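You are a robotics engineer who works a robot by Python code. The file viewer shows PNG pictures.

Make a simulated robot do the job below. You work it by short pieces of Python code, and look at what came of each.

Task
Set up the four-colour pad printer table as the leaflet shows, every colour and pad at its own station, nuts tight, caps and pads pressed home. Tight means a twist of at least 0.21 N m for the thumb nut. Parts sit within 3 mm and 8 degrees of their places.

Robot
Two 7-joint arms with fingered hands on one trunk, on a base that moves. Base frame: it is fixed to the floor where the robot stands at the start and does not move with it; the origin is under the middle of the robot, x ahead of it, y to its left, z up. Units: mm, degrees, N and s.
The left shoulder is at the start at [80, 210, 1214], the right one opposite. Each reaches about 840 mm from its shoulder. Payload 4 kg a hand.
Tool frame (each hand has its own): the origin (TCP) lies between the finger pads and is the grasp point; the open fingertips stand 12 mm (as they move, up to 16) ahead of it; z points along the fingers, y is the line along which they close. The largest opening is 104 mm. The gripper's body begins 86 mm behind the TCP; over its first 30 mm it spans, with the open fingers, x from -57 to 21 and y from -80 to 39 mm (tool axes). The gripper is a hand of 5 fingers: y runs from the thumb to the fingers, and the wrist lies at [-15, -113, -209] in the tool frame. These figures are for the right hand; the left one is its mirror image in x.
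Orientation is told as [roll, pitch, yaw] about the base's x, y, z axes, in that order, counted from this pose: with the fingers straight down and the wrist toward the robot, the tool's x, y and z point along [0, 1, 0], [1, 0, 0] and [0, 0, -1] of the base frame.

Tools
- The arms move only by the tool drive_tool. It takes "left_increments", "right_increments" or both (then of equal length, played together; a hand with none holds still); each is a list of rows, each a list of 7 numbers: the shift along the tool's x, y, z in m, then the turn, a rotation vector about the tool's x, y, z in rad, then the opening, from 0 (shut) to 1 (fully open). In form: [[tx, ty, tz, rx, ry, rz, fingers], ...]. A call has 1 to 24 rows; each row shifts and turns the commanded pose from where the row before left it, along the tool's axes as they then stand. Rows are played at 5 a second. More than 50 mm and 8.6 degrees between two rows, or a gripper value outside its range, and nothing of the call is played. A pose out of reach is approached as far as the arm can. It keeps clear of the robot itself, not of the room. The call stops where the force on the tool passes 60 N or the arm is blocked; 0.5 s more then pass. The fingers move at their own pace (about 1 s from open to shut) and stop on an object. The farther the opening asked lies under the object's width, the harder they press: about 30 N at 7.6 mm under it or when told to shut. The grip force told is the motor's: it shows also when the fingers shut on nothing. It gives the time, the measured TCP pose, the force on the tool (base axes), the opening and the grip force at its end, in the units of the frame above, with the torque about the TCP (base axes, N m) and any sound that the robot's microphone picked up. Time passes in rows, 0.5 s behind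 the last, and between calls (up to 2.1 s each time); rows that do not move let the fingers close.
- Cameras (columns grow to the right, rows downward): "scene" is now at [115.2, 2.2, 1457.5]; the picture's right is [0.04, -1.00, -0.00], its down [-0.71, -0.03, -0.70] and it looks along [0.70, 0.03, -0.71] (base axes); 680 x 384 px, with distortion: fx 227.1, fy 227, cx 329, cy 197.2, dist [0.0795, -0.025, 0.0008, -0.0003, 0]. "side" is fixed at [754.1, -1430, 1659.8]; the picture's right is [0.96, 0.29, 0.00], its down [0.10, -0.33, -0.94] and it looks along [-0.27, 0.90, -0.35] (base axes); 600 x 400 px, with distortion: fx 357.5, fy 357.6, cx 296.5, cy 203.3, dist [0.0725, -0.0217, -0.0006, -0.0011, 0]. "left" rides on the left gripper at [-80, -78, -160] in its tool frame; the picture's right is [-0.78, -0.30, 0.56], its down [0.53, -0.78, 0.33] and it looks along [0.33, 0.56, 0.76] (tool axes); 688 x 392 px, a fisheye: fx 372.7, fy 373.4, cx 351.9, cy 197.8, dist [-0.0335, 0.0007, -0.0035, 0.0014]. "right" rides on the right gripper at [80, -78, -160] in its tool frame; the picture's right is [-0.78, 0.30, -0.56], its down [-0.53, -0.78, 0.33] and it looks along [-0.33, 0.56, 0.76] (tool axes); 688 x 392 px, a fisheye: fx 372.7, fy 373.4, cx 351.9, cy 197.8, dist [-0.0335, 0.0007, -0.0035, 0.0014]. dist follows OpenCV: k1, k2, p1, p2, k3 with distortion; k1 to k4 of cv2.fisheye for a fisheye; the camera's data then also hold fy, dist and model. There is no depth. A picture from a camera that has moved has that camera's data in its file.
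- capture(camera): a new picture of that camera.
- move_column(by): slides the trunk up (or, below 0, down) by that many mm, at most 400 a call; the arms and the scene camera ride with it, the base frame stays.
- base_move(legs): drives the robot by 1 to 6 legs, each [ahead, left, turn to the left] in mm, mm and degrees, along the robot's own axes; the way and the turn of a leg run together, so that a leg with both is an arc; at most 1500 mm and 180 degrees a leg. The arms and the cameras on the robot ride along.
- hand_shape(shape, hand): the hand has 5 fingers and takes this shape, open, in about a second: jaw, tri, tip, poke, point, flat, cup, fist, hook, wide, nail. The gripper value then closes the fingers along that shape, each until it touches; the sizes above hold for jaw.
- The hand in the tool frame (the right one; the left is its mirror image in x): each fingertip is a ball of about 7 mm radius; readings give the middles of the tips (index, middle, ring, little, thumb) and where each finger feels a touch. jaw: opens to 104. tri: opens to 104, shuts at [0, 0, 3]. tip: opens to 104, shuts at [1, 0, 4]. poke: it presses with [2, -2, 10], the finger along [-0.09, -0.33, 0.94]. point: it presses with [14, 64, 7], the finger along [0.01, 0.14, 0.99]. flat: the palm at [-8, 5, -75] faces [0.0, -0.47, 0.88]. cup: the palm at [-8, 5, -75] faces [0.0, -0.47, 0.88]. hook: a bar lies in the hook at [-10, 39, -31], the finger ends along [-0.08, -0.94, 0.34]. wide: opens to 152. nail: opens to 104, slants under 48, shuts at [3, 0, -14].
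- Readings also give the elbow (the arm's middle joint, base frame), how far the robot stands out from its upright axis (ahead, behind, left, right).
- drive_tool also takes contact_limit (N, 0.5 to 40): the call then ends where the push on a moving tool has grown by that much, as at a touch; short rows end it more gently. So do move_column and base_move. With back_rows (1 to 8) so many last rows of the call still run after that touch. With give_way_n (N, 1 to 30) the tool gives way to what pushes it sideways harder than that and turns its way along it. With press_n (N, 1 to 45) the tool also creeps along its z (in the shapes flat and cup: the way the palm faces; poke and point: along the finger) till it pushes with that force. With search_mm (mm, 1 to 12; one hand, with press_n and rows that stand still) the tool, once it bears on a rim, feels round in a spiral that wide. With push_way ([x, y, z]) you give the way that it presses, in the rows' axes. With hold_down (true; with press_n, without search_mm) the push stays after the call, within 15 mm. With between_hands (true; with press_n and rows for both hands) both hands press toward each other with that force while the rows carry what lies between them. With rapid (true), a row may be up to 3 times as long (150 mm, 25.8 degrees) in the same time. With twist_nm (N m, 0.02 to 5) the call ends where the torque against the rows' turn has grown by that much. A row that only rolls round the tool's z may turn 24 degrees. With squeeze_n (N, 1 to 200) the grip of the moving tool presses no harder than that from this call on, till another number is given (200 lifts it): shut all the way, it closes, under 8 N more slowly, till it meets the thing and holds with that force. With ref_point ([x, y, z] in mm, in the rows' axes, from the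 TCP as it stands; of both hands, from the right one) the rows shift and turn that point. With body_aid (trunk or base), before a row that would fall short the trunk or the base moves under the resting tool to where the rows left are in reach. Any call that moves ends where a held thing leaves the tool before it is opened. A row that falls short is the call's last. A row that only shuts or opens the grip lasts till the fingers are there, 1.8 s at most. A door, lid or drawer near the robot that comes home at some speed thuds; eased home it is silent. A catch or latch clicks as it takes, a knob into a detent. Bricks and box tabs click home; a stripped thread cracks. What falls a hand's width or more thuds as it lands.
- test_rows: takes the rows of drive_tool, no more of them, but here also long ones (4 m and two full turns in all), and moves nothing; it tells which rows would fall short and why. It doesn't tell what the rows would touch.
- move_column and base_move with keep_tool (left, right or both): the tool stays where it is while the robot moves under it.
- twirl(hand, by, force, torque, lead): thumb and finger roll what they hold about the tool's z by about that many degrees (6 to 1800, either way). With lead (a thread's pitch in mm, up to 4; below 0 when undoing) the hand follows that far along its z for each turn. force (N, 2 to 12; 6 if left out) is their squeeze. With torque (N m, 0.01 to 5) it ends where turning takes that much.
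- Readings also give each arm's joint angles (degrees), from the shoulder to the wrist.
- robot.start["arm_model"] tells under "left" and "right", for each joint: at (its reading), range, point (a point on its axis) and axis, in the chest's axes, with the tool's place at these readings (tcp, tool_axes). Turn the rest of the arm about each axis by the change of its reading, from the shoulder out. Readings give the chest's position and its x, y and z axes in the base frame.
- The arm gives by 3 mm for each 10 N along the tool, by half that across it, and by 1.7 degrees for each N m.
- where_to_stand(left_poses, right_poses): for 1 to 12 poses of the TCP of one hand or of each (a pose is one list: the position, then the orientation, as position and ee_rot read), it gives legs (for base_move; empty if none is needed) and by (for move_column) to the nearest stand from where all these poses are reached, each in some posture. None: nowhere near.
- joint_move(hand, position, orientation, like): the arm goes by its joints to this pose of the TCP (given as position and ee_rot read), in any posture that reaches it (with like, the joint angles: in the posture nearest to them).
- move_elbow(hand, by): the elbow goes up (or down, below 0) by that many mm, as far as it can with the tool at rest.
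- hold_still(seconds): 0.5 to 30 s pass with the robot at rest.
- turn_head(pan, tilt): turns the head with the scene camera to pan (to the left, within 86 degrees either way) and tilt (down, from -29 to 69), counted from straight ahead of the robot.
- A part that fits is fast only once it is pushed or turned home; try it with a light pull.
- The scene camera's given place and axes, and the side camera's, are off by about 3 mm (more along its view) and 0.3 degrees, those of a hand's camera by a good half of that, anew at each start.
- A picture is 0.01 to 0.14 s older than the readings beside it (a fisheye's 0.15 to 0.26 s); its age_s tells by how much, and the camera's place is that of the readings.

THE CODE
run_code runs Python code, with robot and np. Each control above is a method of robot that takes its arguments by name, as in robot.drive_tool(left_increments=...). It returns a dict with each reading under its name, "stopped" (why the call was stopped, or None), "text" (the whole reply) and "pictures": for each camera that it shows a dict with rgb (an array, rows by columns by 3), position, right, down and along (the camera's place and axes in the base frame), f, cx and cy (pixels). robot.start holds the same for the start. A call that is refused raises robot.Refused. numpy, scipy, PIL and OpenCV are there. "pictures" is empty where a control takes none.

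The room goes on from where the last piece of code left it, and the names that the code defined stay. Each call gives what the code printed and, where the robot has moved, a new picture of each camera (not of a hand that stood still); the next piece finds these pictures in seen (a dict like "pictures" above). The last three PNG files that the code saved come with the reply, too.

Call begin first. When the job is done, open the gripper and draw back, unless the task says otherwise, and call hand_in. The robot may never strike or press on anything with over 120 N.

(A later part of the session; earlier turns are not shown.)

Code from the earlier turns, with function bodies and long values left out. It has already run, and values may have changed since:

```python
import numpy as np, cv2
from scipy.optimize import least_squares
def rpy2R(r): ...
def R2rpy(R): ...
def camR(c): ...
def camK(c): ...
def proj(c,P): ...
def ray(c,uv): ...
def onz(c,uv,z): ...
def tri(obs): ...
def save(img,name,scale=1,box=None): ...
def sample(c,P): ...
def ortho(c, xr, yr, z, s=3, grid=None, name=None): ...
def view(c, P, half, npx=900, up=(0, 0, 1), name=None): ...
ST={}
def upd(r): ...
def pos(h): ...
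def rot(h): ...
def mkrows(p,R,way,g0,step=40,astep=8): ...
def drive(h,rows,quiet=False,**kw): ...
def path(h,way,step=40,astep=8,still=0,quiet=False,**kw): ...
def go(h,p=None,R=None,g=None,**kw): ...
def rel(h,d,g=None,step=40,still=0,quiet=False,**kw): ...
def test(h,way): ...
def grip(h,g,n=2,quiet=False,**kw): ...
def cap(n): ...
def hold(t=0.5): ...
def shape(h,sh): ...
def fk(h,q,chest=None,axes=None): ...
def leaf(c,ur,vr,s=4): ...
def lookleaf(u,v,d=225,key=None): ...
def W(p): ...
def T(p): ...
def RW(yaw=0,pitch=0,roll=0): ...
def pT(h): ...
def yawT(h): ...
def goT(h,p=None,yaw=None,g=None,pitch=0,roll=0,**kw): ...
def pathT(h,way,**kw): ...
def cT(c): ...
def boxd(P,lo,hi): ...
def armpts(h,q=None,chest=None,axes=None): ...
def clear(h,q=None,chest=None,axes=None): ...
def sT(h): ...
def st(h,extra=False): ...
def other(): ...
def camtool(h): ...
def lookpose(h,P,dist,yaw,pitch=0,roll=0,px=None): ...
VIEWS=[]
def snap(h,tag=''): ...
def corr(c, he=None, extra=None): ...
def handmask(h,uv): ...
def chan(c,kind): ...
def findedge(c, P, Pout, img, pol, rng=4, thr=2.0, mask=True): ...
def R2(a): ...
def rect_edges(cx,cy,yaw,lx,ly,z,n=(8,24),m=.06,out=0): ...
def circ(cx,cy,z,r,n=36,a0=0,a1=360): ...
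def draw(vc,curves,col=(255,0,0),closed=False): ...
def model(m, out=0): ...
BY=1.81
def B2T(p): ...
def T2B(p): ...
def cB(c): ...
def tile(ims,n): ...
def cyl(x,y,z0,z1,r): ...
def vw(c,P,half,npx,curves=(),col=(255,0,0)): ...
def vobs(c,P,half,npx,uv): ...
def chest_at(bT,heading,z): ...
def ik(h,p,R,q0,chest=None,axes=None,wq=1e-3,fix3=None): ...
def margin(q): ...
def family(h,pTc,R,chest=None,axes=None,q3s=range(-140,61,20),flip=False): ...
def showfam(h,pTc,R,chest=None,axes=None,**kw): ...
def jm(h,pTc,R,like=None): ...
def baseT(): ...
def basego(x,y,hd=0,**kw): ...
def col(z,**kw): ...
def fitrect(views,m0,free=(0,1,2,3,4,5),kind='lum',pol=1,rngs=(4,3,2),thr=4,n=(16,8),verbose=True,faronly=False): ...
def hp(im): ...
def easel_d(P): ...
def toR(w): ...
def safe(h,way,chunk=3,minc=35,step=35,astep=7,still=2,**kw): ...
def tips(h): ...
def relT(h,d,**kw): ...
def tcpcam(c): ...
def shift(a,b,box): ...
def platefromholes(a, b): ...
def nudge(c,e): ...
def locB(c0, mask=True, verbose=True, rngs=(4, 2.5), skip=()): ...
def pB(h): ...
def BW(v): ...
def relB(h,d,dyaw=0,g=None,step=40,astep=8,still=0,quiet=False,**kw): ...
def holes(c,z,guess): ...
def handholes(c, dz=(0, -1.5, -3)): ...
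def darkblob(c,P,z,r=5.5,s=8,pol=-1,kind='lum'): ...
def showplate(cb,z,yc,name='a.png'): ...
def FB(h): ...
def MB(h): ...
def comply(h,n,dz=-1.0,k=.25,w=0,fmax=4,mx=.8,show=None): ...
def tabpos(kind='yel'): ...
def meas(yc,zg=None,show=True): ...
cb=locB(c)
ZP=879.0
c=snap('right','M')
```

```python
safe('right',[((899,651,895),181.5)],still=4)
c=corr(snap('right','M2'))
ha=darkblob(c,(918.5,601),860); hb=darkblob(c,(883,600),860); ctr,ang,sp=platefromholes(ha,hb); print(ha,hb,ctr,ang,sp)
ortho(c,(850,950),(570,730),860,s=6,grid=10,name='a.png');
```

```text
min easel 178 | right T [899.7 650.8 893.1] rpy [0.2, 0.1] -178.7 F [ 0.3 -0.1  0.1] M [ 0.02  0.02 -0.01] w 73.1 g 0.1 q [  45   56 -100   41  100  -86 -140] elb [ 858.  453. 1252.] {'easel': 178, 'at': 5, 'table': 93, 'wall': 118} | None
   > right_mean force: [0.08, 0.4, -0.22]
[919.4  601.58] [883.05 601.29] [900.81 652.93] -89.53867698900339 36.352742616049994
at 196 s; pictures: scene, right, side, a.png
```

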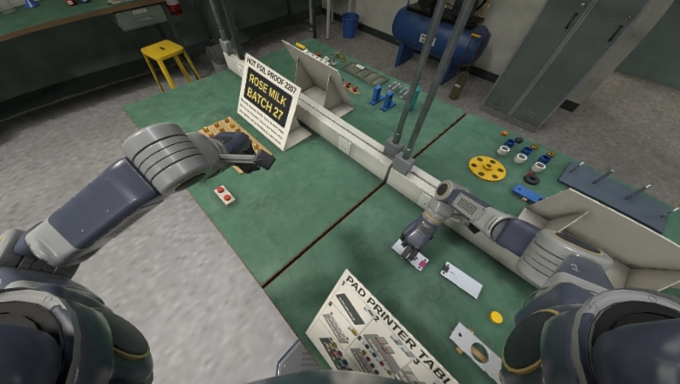

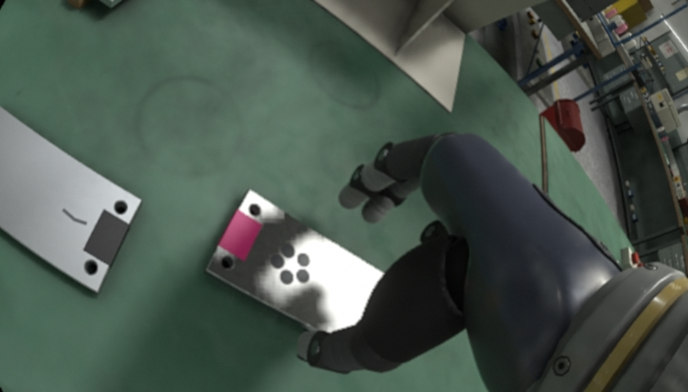

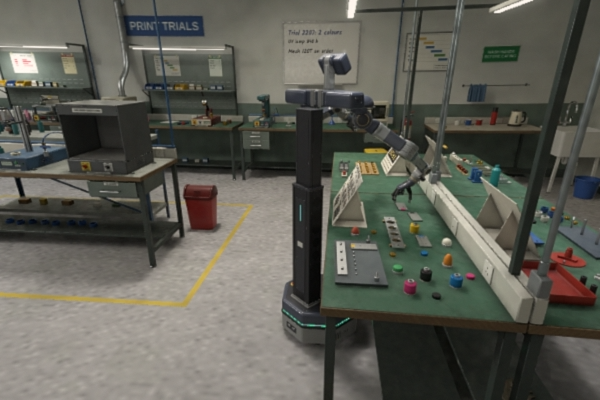

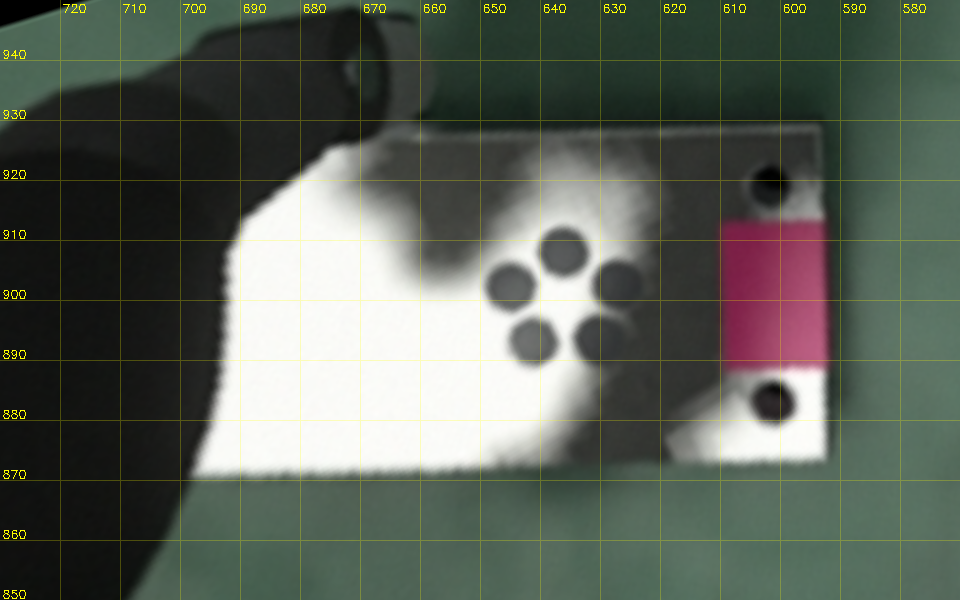

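```python
def labelpos(c,kind,pol=1):
    I=chan(c,kind)[170:270,220:310]*pol; M=(I>(I.max()+np.median(I))/2)*1.
    return np.round([(M*np.arange(M.shape[1])).sum()/M.sum(),(M*np.arange(M.shape[0])[:,None]).sum()/M.sum(),M.sum()],1)
def pickplate(ctr,yaw,kind):
    goT('right',(ctr[0],ctr[1],872),yaw,step=12,still=2,contact_limit=5)
    relT('right',(0,0,-16),step=2,contact_limit=3)
    assert 858<pT('right')[2]<866
    drive('right',[[0,0,0,0,0,0,66/104]]*4,press_n=6,quiet=True)
    drive('right',[[0,0,0,0,0,0,40/104]]*6,squeeze_n=18)
    c0=snap('right','g')
    relT('right',(0,0,18),step=3,still=5)
    c1=snap('right','l'); hold(1.5); c2=snap('right','l'); sT('right')
    save(np.hstack([c['rgb'][150:370,210:420] for c in (c0,c1,c2)]),'a.png',2.2)
    for c in (c0,c1,c2): print(labelpos(c,kind))
pickplate((899.8,652.9),181.4,'red')
```

```text
right T [899.7 655.6 872.8] rpy [0.1, 0.1] -178.7 F [1.1 0.5 0.1] M [-0.   -0.02 -0.01] w 73.1 g 0.2 q [  41   54  -99   34  100  -84 -143] elb [ 853.  473. 1247.] {'easel': 171, 'at': 5, 'table': 72, 'wall': 104} | None
   > right_mean force: [-0.17, -0.11, 0.01]
right T [896.9 654.5 861.7] rpy [0.1, 0.0] -178.7 F [0.5 0.2 0.7] M [-0.02  0.01  0.01] w 73.1 g 0.0 q [  39   53  -98   31  100  -84 -145] elb [ 848.  480. 1242.] {'easel': 166, 'at': 5, 'table': 61, 'wall': 98} | stopped in row 7 (right hand): the force on the tool changed by as much as was asked; the commanded pose now lies on the row's line, as far along as the tool got
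   > right_touch: [-, [-13.1, 44.4, 12.0], -, -, -]
   > stopped in row 7 (right hand): the force on the tool changed by as much as was asked; the commanded pose now lies on the row's line, as far along as the tool got
right T [897.  654.9 862.5] rpy [0.0, 0.0] -178.3 F [-0.3  0.5  6.5] M [-0.01 -0.03  0.01] w 48.7 g 18.0 q [  39   53  -98   30  100  -84 -146] elb [ 848.  483. 1237.] {'easel': 166, 'at': 5, 'table': 61, 'wall': 97} | None
   > right_mean force: [-0.07, 0.11, 5.3]
   > right_touch: [[10.7, 28.8, 5.4], [-9.6, 27.5, 4.0], -, -, [0.0, -29.9, 4.0]]
right T [897.2 653.9 877.7] rpy [0.0, 0.0] -178.3 F [ 0.3 -0.2 -5.4] M [-0.01 -0.03 -0.01] w 47.7 g 18.2 q [  42   54  -98   36   98  -85 -142] elb [ 855.  465. 1246.] {'easel': 171, 'at': 5, 'table': 77, 'wall': 109} | None
   > right_mean force: [-0.08, 0.11, -5.3]
   > right_touch: [[9.2, 27.8, 4.0], [-9.3, 27.5, 4.1], -, -, [-0.4, -27.8, 2.8]]
right T [897.3 654.  877.7] rpy [0.0, 0.0] -178.2 F [-0.1 -0.1 -5.7] M [ 0.    0.   -0.01] w 47.7 g 17.8 q [  42   54  -98   36   98  -85 -142] elb [ 855.  465. 1246.] {'easel': 171, 'at': 5, 'table': 77, 'wall': 110} | None
   > right_mean force: [-0.07, -0.1, -5.38]
   > right_touch: [[9.6, 28.4, 4.7], [-9.2, 27.9, 3.8], -, -, [0.2, -28.2, 2.8]]
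[  30.2   42.3 1575. ]
[  28.8   43.3 1557. ]
[  28.8   43.3 1560. ]
at 207 s; pictures: scene, right, side, a.png
```

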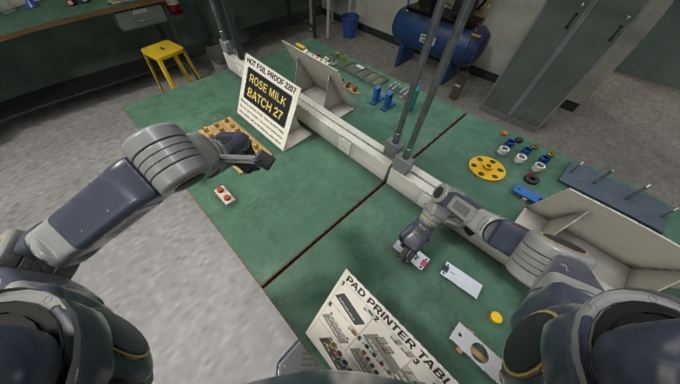

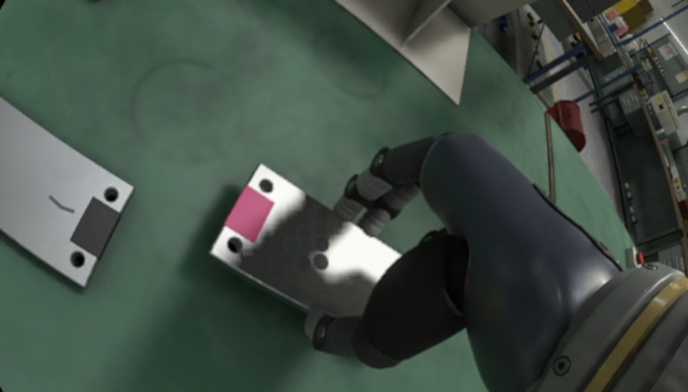

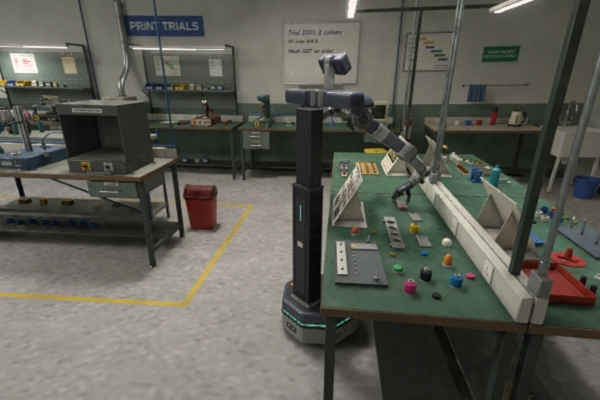

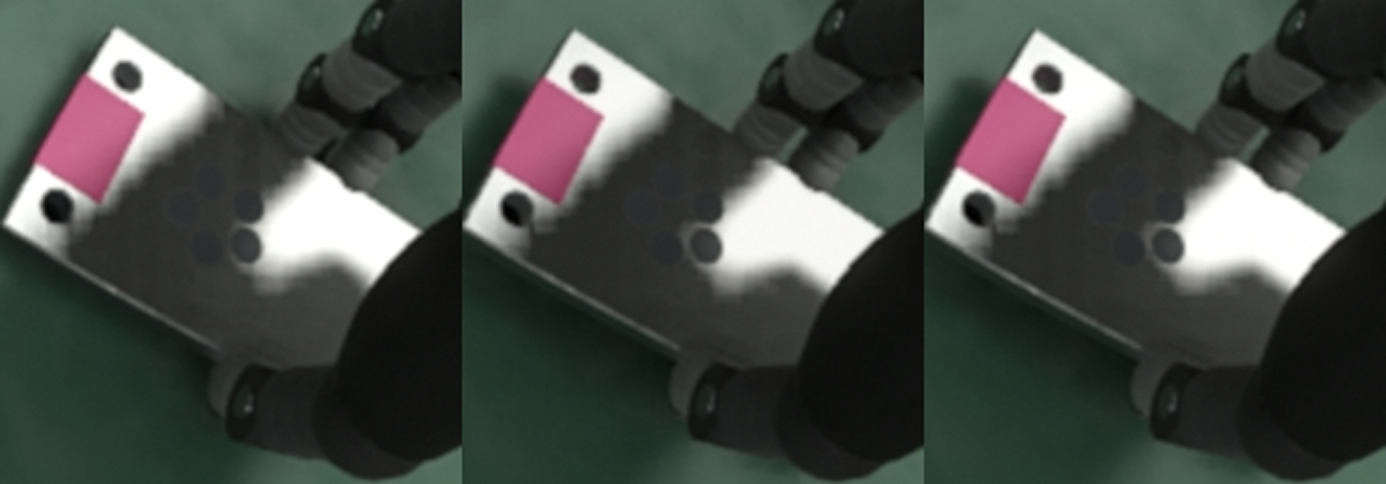

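```python
safe('right',[((890,645,915),None),((835,550,930),175)],step=20,astep=5)
col(1460)
def legto(x,y):
    b=baseT(); d=np.array([x-b[0],y-b[1],0])@R2(b[2]); upd(robot.base_move(legs=[[float(d[0]),float(d[1]),0.]])); print(baseT(),ST['stopped']); assert not ST['stopped']
def turnto(hd):
    upd(robot.base_move(legs=[[0.,0.,float(hd-baseT()[2])]])); print(baseT(),ST['stopped']); assert not ST['stopped']
legto(320,90); print(labelpos(cap('right'),'red'))
turnto(0); legto(215,0); sT('right')
safe('right',[((580,-200,950),105),(B2T([38,37.5,920]),90+BY)],step=25,astep=5,still=4)
print(labelpos(cap('right'),'red'))
HUV=[(266,187),(234,245)]
e,yw,z=meas(37.5)
```

```text
min easel 162 | right T [833.  550.8 928.8] rpy [-0.5, -0.1] -185.2 F [-0.8 -0.6 -5.2] M [ 0.   -0.05  0.01] w 47.5 g 17.8 q [  80   56 -112   76   92  -84 -127] elb [ 812.  315. 1259.] {'easel': 162, 'at': 6, 'table': 128, 'wall': 190} | None
   > right_mean force: [-0.23, 0.01, -5.47]
   > right_touch: [[9.0, 28.0, 4.2], [-8.5, 28.3, 4.0], -, -, [0.7, -28.3, 2.7]]
chest [299.4, 617.1, 1457.6] None
[321.26  85.11  46.9 ] None
[  29.3   43.1 1533. ]
[327.16  81.12  -0.1 ] None
[211.86   4.28   0.3 ] None
right T [ 505.5 -314.4  969.3] rpy [-0.5, -0.1] 128.4 F [-0.2 -0.8 -4.7] M [ 0.06 -0.04  0.  ] w 47.0 g 18.1 q [  80   57 -112   76   92  -84 -127] elb [ 319. -463. 1301.] {'easel': 591, 'at': 35, 'table': 168, 'wall': 511} | None
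   > right_touch: [[9.5, 27.5, 4.7], [-9.1, 28.4, 4.1], -, -, [-0.9, -28.5, 3.3]]
min easel 327 | right T [634.8 -49.9 920.4] rpy [0.0, 0.3] 91.9 F [-0.   0.5 -5.5] M [ 0.01 -0.04  0.  ] w 46.9 g 18.2 q [ 39  40 -94  64  83 -51 -75] elb [ 434. -346. 1231.] {'easel': 327, 'at': 35, 'table': 120, 'wall': 422} | None
   > right_mean force: [0.14, 0.49, -5.41]
   > right_touch: [[9.4, 27.6, 3.6], [-9.3, 26.8, 3.9], -, -, [0.3, -28.7, 2.8]]
[  29.1   43.7 1587. ]
holes mid [-17.82  37.6 ] err [-1.82  0.1 ] yaw -0.16 z 916.2 spacing 36.00 tcp [ 37.18  37.8  920.18]
at 226 s; pictures: scene, right, left, side, a.png
```

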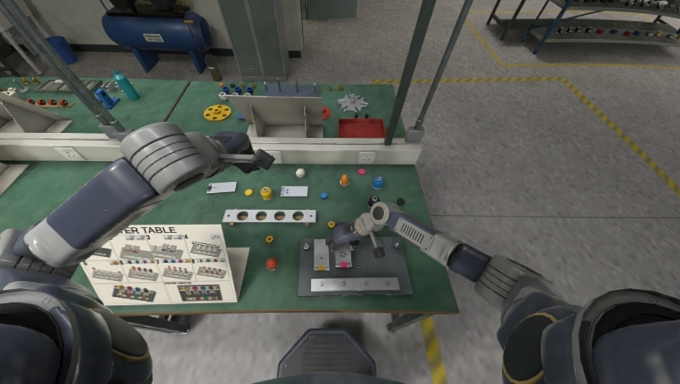

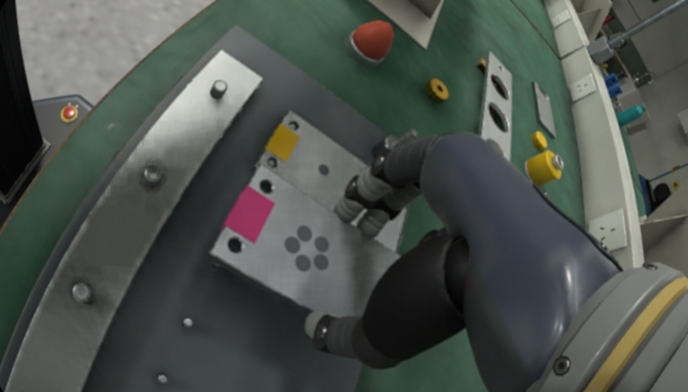

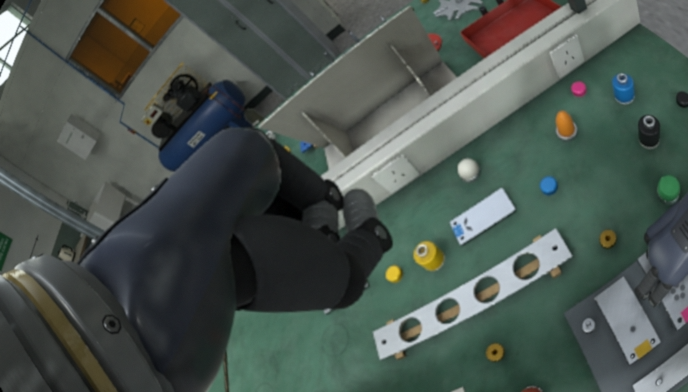

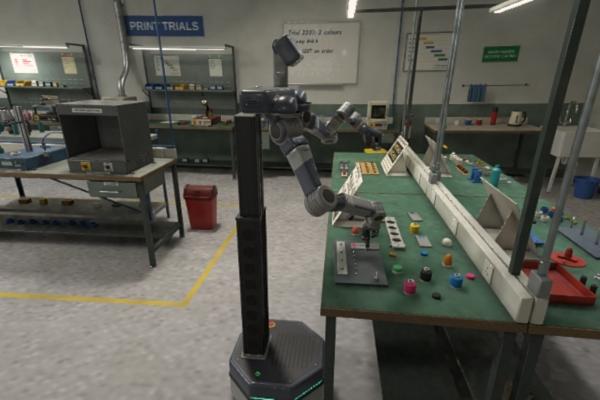

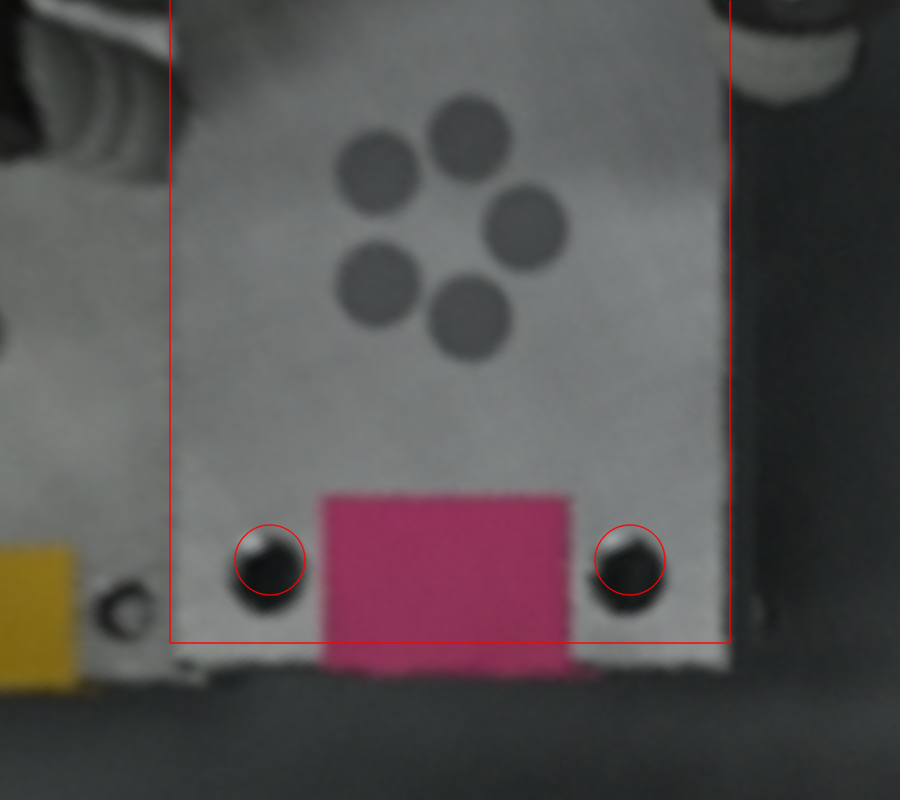

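```python
def labelfit(cb,x,y,yaw,z,kind,pol=1,wd=None):
    # back edge x, middle y, yaw, width (or z, if the width is given)
    m=np.array([x,y,yaw,25. if wd is None else wd,z]); img=chan(cb,kind); free=[0,1,2,3] if wd is None else [0,1,2,4]
    def ed(m,o=0):
        R=R2(m[2]); t=np.linspace(-10,10,21); s=np.linspace(-14,-2.5,13)
        return [np.stack([0*t+o,t,0*t],1)@R.T+[m[0],m[1],m[4]]]+[np.stack([s,0*s+k*(m[3]/2+o),0*s],1)@R.T+[m[0],m[1],m[4]] for k in(-1,1)]
    for rng in(5,3,2):
        O=[findedge(cb,a,b,img,pol,rng,1.5,mask=False) for a,b in zip(ed(m),ed(m,1))]
        def res(v):
            mm=m.copy(); mm[free]=v
            return np.concatenate([((proj(cb,a)-uv)*n).sum(1)[ok] for a,(uv,n,ok) in zip(ed(mm),O)])
        S=least_squares(res,m[free],loss='soft_l1',f_scale=.3); m[free]=S.x
    return m
vY=[v for v in VIEWS if v['tag']=='Ydone'][0]; cb=locB(vY); print(labelfit(cb,-8,112.5,0,879,'yel'))
cb=locB(VIEWS[-1]); print(labelfit(cb,-8,112.5,0,879,'yel'))
for z_ in (916,918,920): print(labelfit(cb,-9.5,37.5,0,z_,'red'))
relB('right',(1.5,0,-28),step=10,still=4)
e,yw,z=meas(37.5); cb=locB(VIEWS[-1]); print(labelfit(cb,-8,112.5,0,879,'yel'))
for z_ in (z,z+2): print(labelfit(cb,-8,37.5,0,z_,'red'))
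```

```text
locB [-0.23  0.38  0.38  0.08  0.06  0.04] [(0, 42), (1, 36), (3, 10), (4, 33), (7, 22)] med 0.18
[ -8.4  113.24   0.85  24.45 879.  ]
locB [ 0.22 -0.99  0.29  0.05 -0.03  0.09] [(0, 53), (1, 47), (3, 10), (4, 38), (7, 27)] med 0.19
[ -8.77 112.86   0.89  24.22 879.  ]
[ -9.62  38.03   0.24  24.63 916.  ]
[-10.01  37.11   0.23  24.33 918.  ]
[-10.4   36.18   0.23  24.04 920.  ]
right T [637.2 -49.  892.7] rpy [0.0, 0.3] 91.9 F [ 0.8  0.1 -5.6] M [-0.03  0.01  0.04] w 46.3 g 18.0 q [ 35  39 -92  57  86 -49 -81] elb [ 438. -331. 1224.] {'easel': 327, 'at': 35, 'table': 91, 'wall': 413} | None
   > right_mean force: [0.11, -0.12, -5.56]
   > right_touch: [[9.3, 28.2, 4.3], [-8.5, 28.0, 4.2], -, -, [0.0, -28.4, 2.8]]
holes mid [-14.88  37.64] err [1.12 0.14] yaw 0.38 z 888.2 spacing 36.00 tcp [ 40.4   38.32 892.17]
locB [-0.49 -0.51 -0.44  0.07  0.01  0.03] [(0, 46), (1, 47), (3, 10), (4, 34), (7, 26)] med 0.19
[ -8.6  112.56   0.92  24.27 879.  ]
[ -6.67  37.96   0.46  24.59 888.2 ]
[ -7.06  37.05   0.46  24.29 890.2 ]
at 228 s; pictures: scene, right, side, a.png
```

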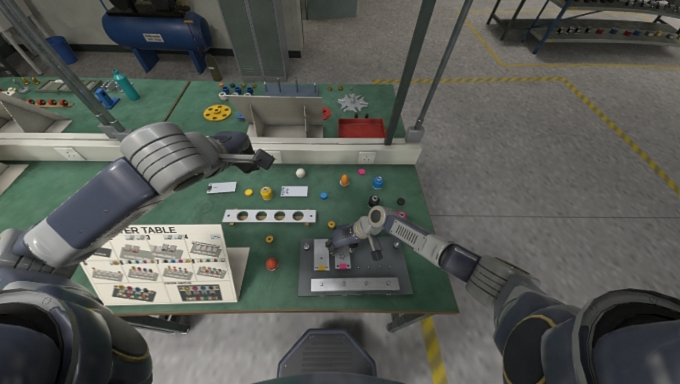

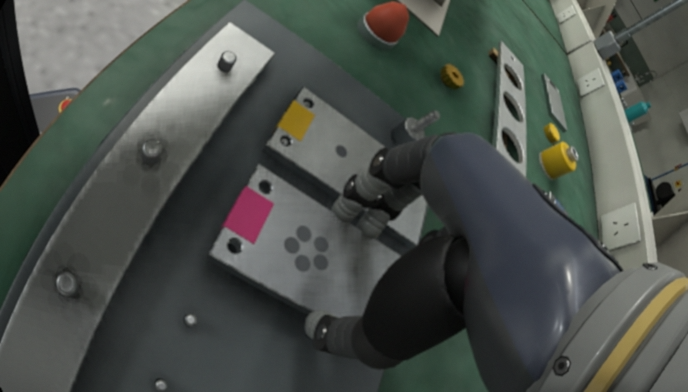

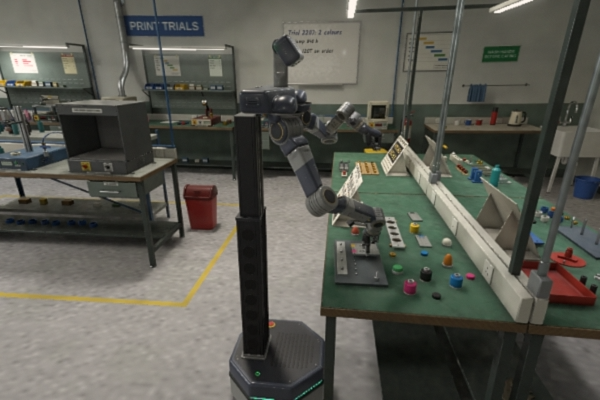

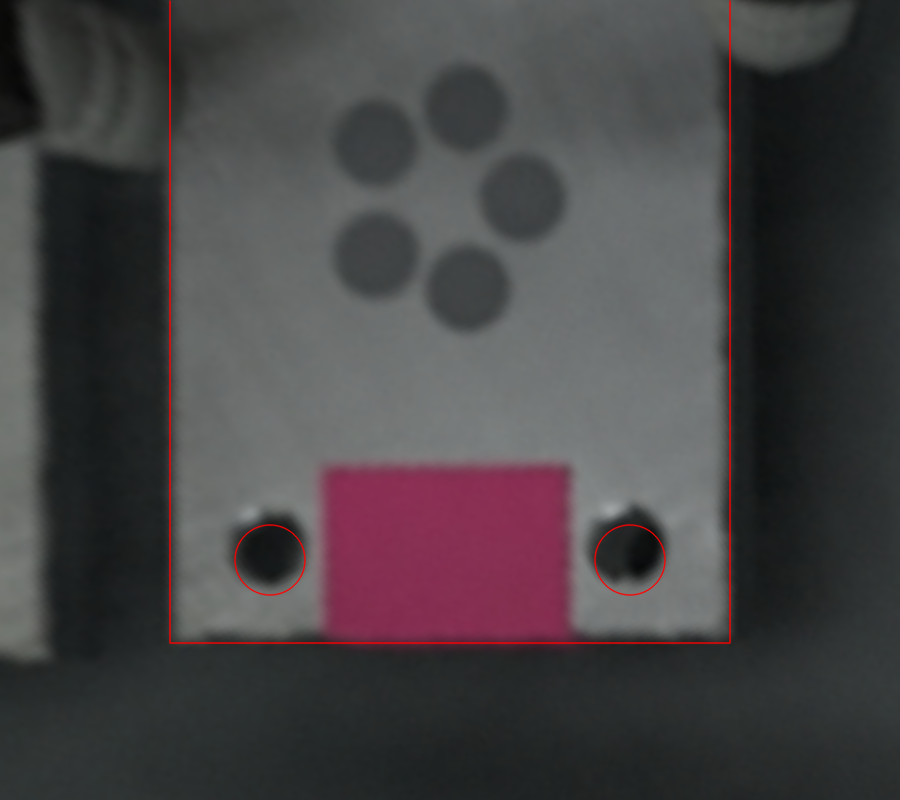

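```python
def lab(yc,kind,pol=1):
    e,yw,z=meas(yc); cb=locB(VIEWS[-1],verbose=False); m=labelfit(cb,-8.3+e[0],yc+e[1],0,z+.7,kind,pol); print('   label',m)
    return np.array([(e[0]+m[0]+8.3)/2,(e[1]+m[1]-yc)/2]),(yw+m[2])/2,z
relB('right',(-1.2,0.3,0),-.3,still=4,quiet=True)
e,yw,z=lab(37.5,'red')
if abs(e).max()>.4:
    relB('right',(-e[0]*.8,-e[1]*.8,0),still=4,quiet=True); e,yw,z=lab(37.5,'red')
for i in range(3):
    comply('right',2,dz=-1.2,w=5.4,fmax=2)
    e,yw,z=lab(37.5,'red')
```

```text
holes mid [-15.63  39.37] err [0.37 1.87] yaw -0.09 z 887.7 spacing 36.00 tcp [ 39.7   39.53 891.85]
   label [ -7.46  39.34   0.06  24.51 888.41]
holes mid [-15.37  37.47] err [ 0.63 -0.03] yaw -0.19 z 887.5 spacing 36.00 tcp [ 39.86  37.68 891.5 ]
   label [ -7.33  37.46  -0.1   24.48 888.19]
0 [ 39.7  37.8 890.9] F [-0.   0.1 -5.5] M [-0.01 -0.03  0.02] w 46.6  
1 [ 39.3  36.7 889.6] F [ 0.1 -0.1 -5.6] M [ 0.01 -0.01  0.  ] w 46.9  
holes mid [-16.27  36.42] err [-0.27 -1.08] yaw -0.23 z 885.0 spacing 35.99 tcp [ 39.24  37.56 889.01]
   label [ -8.12  36.32  -0.13  24.54 885.7 ]
0 [ 39.3  36.4 887.3] F [-0.3 -0.1 -5.2] M [-0.03  0.02  0.  ] w 46.9  
1 [ 38.7  36.4 884.3] F [ 0.5  0.5 -4.9] M [0.02 0.04 0.  ] w 46.9  
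holes mid [-16.56  37.3 ] err [-0.56 -0.2 ] yaw -0.66 z 883.6 spacing 35.99 tcp [ 38.98  37.88 885.7 ]
   label [ -8.47  37.07  -0.84  24.65 884.35]
0 [ 38.6  36.2 884.7] F [ 0.5  1.  -4.8] M [ 0.01  0.02 -0.07] w 46.9  
1 [ 40.   38.2 884.9] F [ 0.   0.7 -5.1] M [ 0.04 -0.03 -0.03] w 46.7  
holes mid [-16.17  37.84] err [-0.17  0.34] yaw -0.51 z 880.4 spacing 35.98 tcp [ 39.16  37.8  884.54]
   label [ -8.03  37.6   -0.68  24.78 881.07]
at 237 s; pictures: scene, right, side, a.png
```

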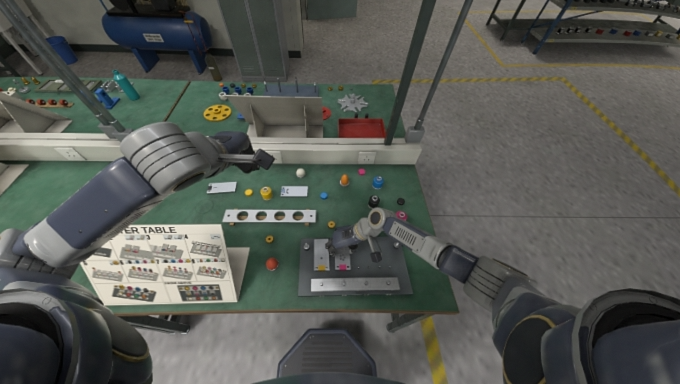

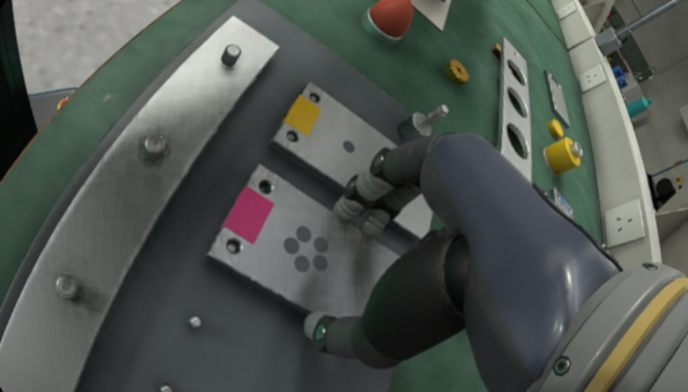

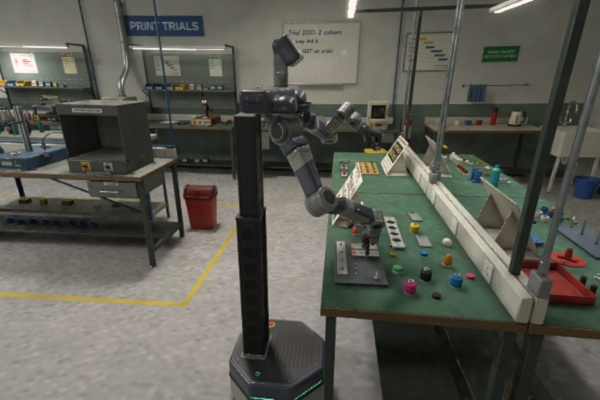

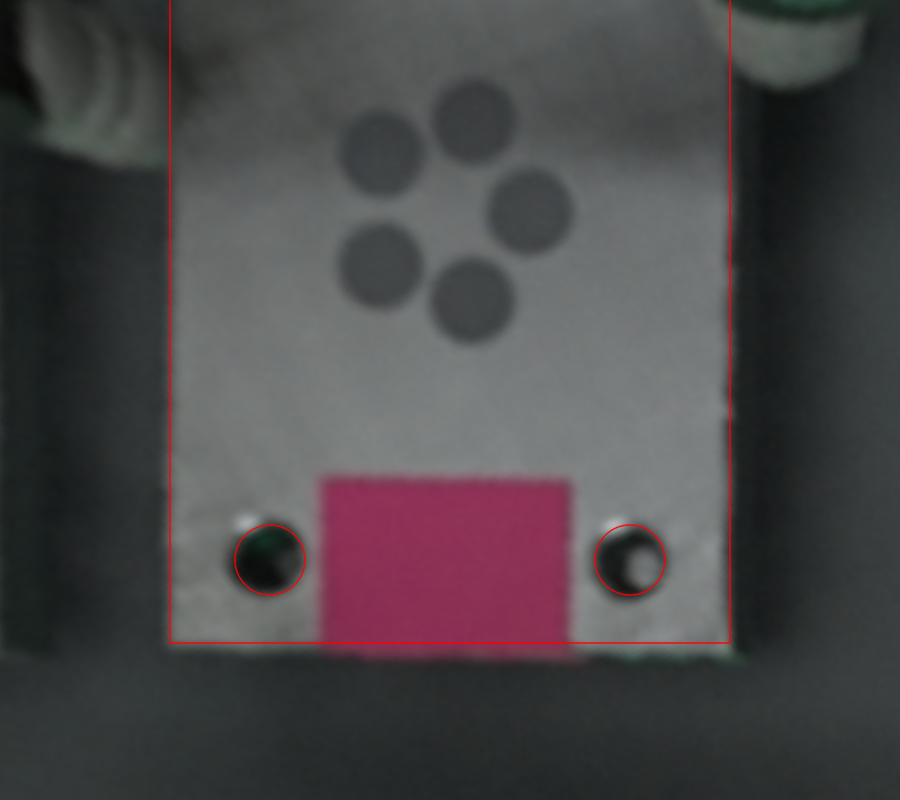

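```python
def finishplate(yc,kind,pol=1):
    comply('right',8,dz=-1.0,w=5.4,fmax=4)
    grip('right',59/104,n=4); tips('right')
    relB('right',(0,0,20),step=5,contact_limit=6)
    relB('right',(0,0,40),step=15,still=3)
    c=snap('right','done'); cb=locB(c); showplate(cb,ZP,yc); print(labelfit(cb,-8.3,yc,0,ZP,kind,pol))
finishplate(37.5,'red')
for p,yaw,stands in (((947,487,862),6,((400,330,0),(400,400,30),(400,330,30),(420,450,0))),((947,487,862),186,((400,400,45),)),((928,163,862),0,((400,330,0),(330,200,0),(400,330,30)))):
    for b in stands:
        ch,ax=chest_at(b,b[2],1440); print(p,yaw,b)
        for q in family('right',p,RW(yaw),ch,ax,q3s=range(-140,-19,30)):
            cl=clear('right',q,ch,ax); print('   ',np.round(q).astype(int),round(margin(q)),cl['easel'],cl['at'],np.round(T(fk('right',q,ch,ax)[2][3])))
```

```text
0 [ 39.6  38.1 881.4] F [ 0.   0.2 -5.2] M [ 0.01 -0.05  0.04] w 46.7  
1 [ 39.7  38.2 881.5] F [-0.4  0.4 -5.3] M [ 0.02 -0.01 -0.02] w 46.7  
2 [ 40.2  36.7 879.8] F [-0.4  0.3 -5.2] M [ 0.03 -0.03  0.  ] w 46.9  
3 [ 40.2  36.9 879.4] F [-0.3 -0.9 -3. ] M [ 0.01 -0.    0.  ] w 46.9  
4 [ 39.6  37.4 879.6] F [-0.5 -1.  -1.5] M [ 0.03 -0.03  0.02] w 46.9  
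5 [ 39.6  37.5 879.4] F [-0.6 -1.4  1.3] M [ 0.02 -0.   -0.02] w 46.9  
bears 6.66
right T [636.8 -47.3 880.5] rpy [0.0, 0.4] 91.5 F [-1.5 -0.6 -0.1] M [-0.01 -0.01  0.02] w 61.4 g 0.0 q [ 33  38 -91  54  86 -48 -82] elb [ 437. -324. 1224.] {'easel': 325, 'at': 35, 'table': 82, 'wall': 412} | None
   > right_mean force: [0.03, -0.34, -0.7]
[[8.6, 37.0, 3.8], [-8.6, 37.3, 3.3], [-25.1, -7.3, -55.0], [-36.3, -8.9, -62.2], [-0.8, -37.3, 3.2]]
right T [635.9 -49.5 898.2] rpy [0.0, 0.4] 91.5 F [-0.8  0.2 -1.1] M [-0.03 -0.    0.03] w 61.4 g 0.2 q [ 36  38 -93  59  84 -50 -79] elb [ 429. -332. 1223.] {'easel': 326, 'at': 35, 'table': 99, 'wall': 417} | None
right T [636.4 -51.4 938.7] rpy [0.0, 0.4] 91.5 F [ 0.1 -0.   0.1] M [ 0.01  0.02 -0.01] w 61.4 g 0.0 q [ 40  42 -94  68  82 -53 -72] elb [ 434. -353. 1234.] {'easel': 327, 'at': 35, 'table': 140, 'wall': 426} | None
   > right_mean force: [-0.31, -0.05, 0.7]
locB [-0.32  0.22 -0.46  0.11  0.03  0.03] [(0, 54), (1, 48), (3, 10), (4, 40), (7, 27)] med 0.16
[ -8.42  37.7   -0.43  24.45 879.  ]
(947, 487, 862) 6 (400, 330, 0)
(947, 487, 862) 6 (400, 400, 30)
    [  22   62 -140   61   25  -45  126] 7 144 17 [ 846.  284. 1315.]
    [  38   43 -110   61    5  -51   96] 37 124 12 [ 781.  209. 1227.]
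    [ 41  25 -80  61 -12 -50  72] 59 48 10 [ 690.  215. 1166.]
    [ 28  15 -50  61 -21 -47  59] 59 -5 10 [ 641.  244. 1148.]
    [  7  12 -20  61 -25 -45  51] 59 -34 10 [ 617.  267. 1143.]
(947, 487, 862) 6 (400, 330, 30)
    [   6   63 -140   49   40  -42  123] 7 144 17 [ 829.  288. 1317.]
    [  17   49 -110   49   18  -50  104] 37 141 13 [ 805.  221. 1251.]
    [ 19  35 -80  49  -2 -52  86] 47 95 11 [ 746.  201. 1194.]
    [ 10  26 -50  49 -17 -50  73] 47 50 10 [ 692.  213. 1165.]
    [ -5  22 -20  49 -27 -48  64] 47 11 10 [ 655.  235. 1155.]
(947, 487, 862) 6 (420, 450, 0)
    [ -15   62 -140   42   41  -32  113] 7 131 13 [ 767.  298. 1315.]
    [  -6   51 -110   42   22  -39   93] 37 105 11 [ 739.  246. 1259.]
    [ -4  40 -80  42   4 -42  75] 40 54 10 [ 690.  235. 1208.]
    [-11  31 -50  42  -9 -41  61] 40 4 10 [ 645.  254. 1178.]
    [-24  27 -20  42 -20 -39  50] 40 -28 10 [ 612.  282. 1165.]
(947, 487, 862) 186 (400, 400, 45)
(928, 163, 862) 0 (400, 330, 0)
    [  24   62 -140   60   12  -30  115] 7 180 17 [ 724.   -2. 1316.]
    [  40   44 -110   60    8  -34   73] 37 180 17 [ 632.  -31. 1230.]
    [ 43  26 -80  60   2 -36  42] 58 165 14 [ 561.   20. 1169.]
    [ 30  16 -50  60  -2 -36  24] 58 141 13 [ 534.   71. 1149.]
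    [ 10  13 -20  60  -4 -36  13] 58 123 13 [ 526.  105. 1144.]
(928, 163, 862) 0 (330, 200, 0)
    [  -9   60 -140   29   55  -24   96] 7 180 17 [ 677.   19. 1305.]
    [  -3   53 -110   29   34  -30   83] 27 180 17 [ 655.  -15. 1267.]
    [ -2  45 -80  29  15 -33  69] 27 180 16 [ 621.  -21. 1227.]
    [ -6  39 -50  29  -1 -34  56] 27 175 15 [ 589.   -5. 1200.]
    [-15  35 -20  29 -16 -33  45] 27 164 14 [ 565.   24. 1186.]
(928, 163, 862) 0 (400, 330, 30)
    [  87   56 -140   78   -8  -35  103] 7 180 17 [ 705.  -34. 1284.]
    [100 -10 -50  78  10 -37 -29] 7 28 11 [ 539.  242. 1147.]
    [ 62  -6 -20  78  10 -36 -19] 45 54 11 [ 529.  208. 1144.]
at 248 s; pictures: scene, right, side, a.png
```

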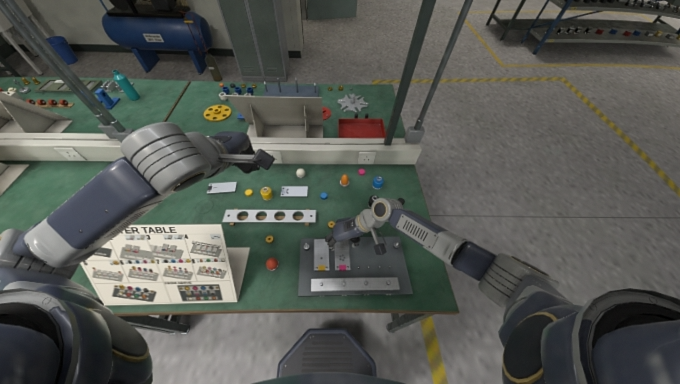

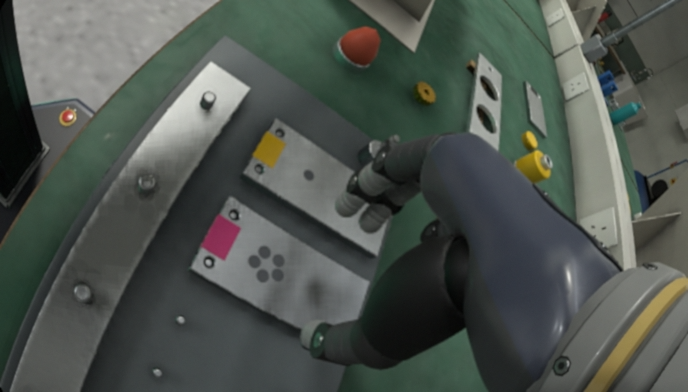

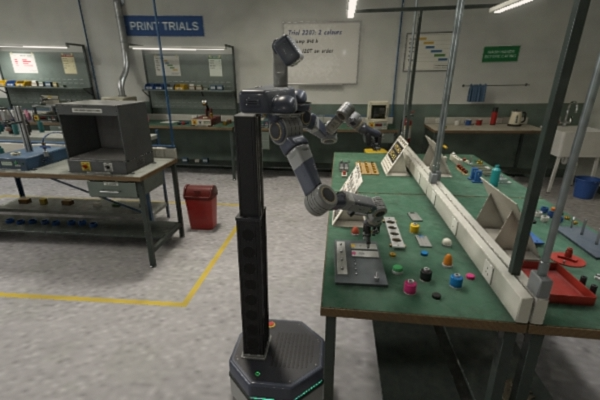

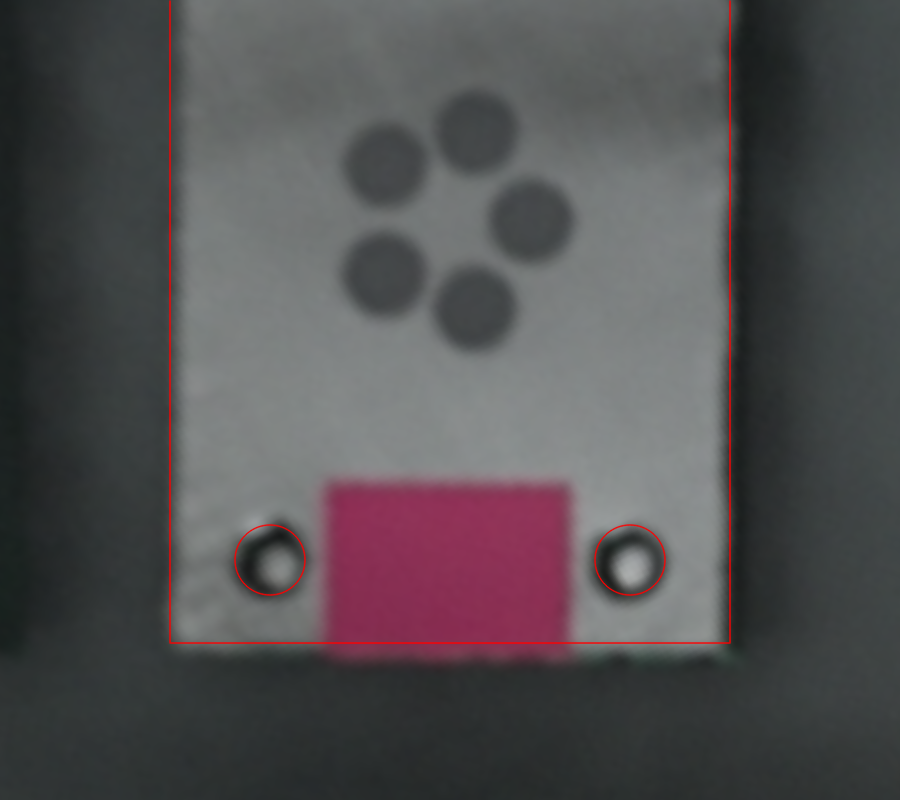

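```python
grip('right',72/104,n=2,quiet=True)
safe('right',[((660,-70,1010),70)],chunk=4)
safe('right',[((700,-80,1020),35)],chunk=3)
safe('right',[((730,-60,1000),0)],chunk=3)
legto(380,215); sT('right'); sT('left')
safe('right',[((927,163,945),0)],still=4)
c=corr(snap('right','C')); ortho(c,(850,1080),(0,330),860,s=3.5,grid=10,name='a.png');
```

```text
min easel 347 | right T [ 659.2  -70.5 1010.2] rpy [0.3, -0.1] 70.0 F [ 0.2 -0.6 -0.7] M [0.02 0.03 0.01] w 73.6 g 0.0 q [ 51  45 -96  85  68 -51 -40] elb [ 412. -385. 1248.] {'easel': 347, 'at': 35, 'table': 211, 'wall': 434} | None
   > right_mean force: [0.44, -0.18, 0.33]
min easel 333 | right T [ 700.9  -78.8 1018. ] rpy [0.3, -0.2] 34.8 F [ 0.5 -0.6 -0.8] M [-0.04 -0.03  0.  ] w 73.6 g 0.0 q [ 51  35 -90  89  33 -52   5] elb [ 386. -356. 1215.] {'easel': 333, 'at': 36, 'table': 218, 'wall': 408} | None
   > right_mean force: [0.08, 0.22, -0.07]
min easel 251 | right T [ 728.5  -59.6 1000.7] rpy [-0.2, -0.2] 0.5 F [-0.  -0.7 -0.2] M [-0.01  0.01  0.03] w 73.6 g 0.0 q [ 28  28 -73  82  -1 -64  50] elb [ 403. -287. 1187.] {'easel': 251, 'at': 36, 'table': 199, 'wall': 377} | None
   > right_mean force: [-0.12, 0.23, -0.4]
[378.16 214.9    0.7 ] None
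right T [898.8 159.2 999.8] rpy [-0.3, -0.1] 0.5 F [ 0.1 -0.1  0.1] M [-0.01 -0.03 -0.02] w 73.6 g 0.1 q [ 28  28 -73  82  -1 -65  50] elb [ 570.  -74. 1188.] {'easel': 170, 'at': 36, 'table': 200, 'wall': 225} | None
left T [ 832.3  401.8 1296.6] rpy [-0.2, -10.1] 0.8 F [ 0.3  0.5 -0.5] M [0.02 0.03 0.01] w 0.0 g 0.1 q [ 55  68 -70 128  40 -95  55] elb [ 597.  665. 1337.] {'easel': 154, 'at': 8, 'table': 375, 'wall': 488} | None
min easel 187 | right T [926.4 160.4 946. ] rpy [0.1, -0.1] 0.0 F [-0.7 -0.3 -0.6] M [ 0.02 -0.01  0.01] w 73.6 g 0.0 q [ 20  31 -70  66  -1 -53  54] elb [ 592.  -60. 1196.] {'easel': 187, 'at': 16, 'table': 146, 'wall': 174} | None
   > right_mean force: [0.02, 0.33, -0.17]
at 259 s; pictures: scene, right, left, side, a.png
```

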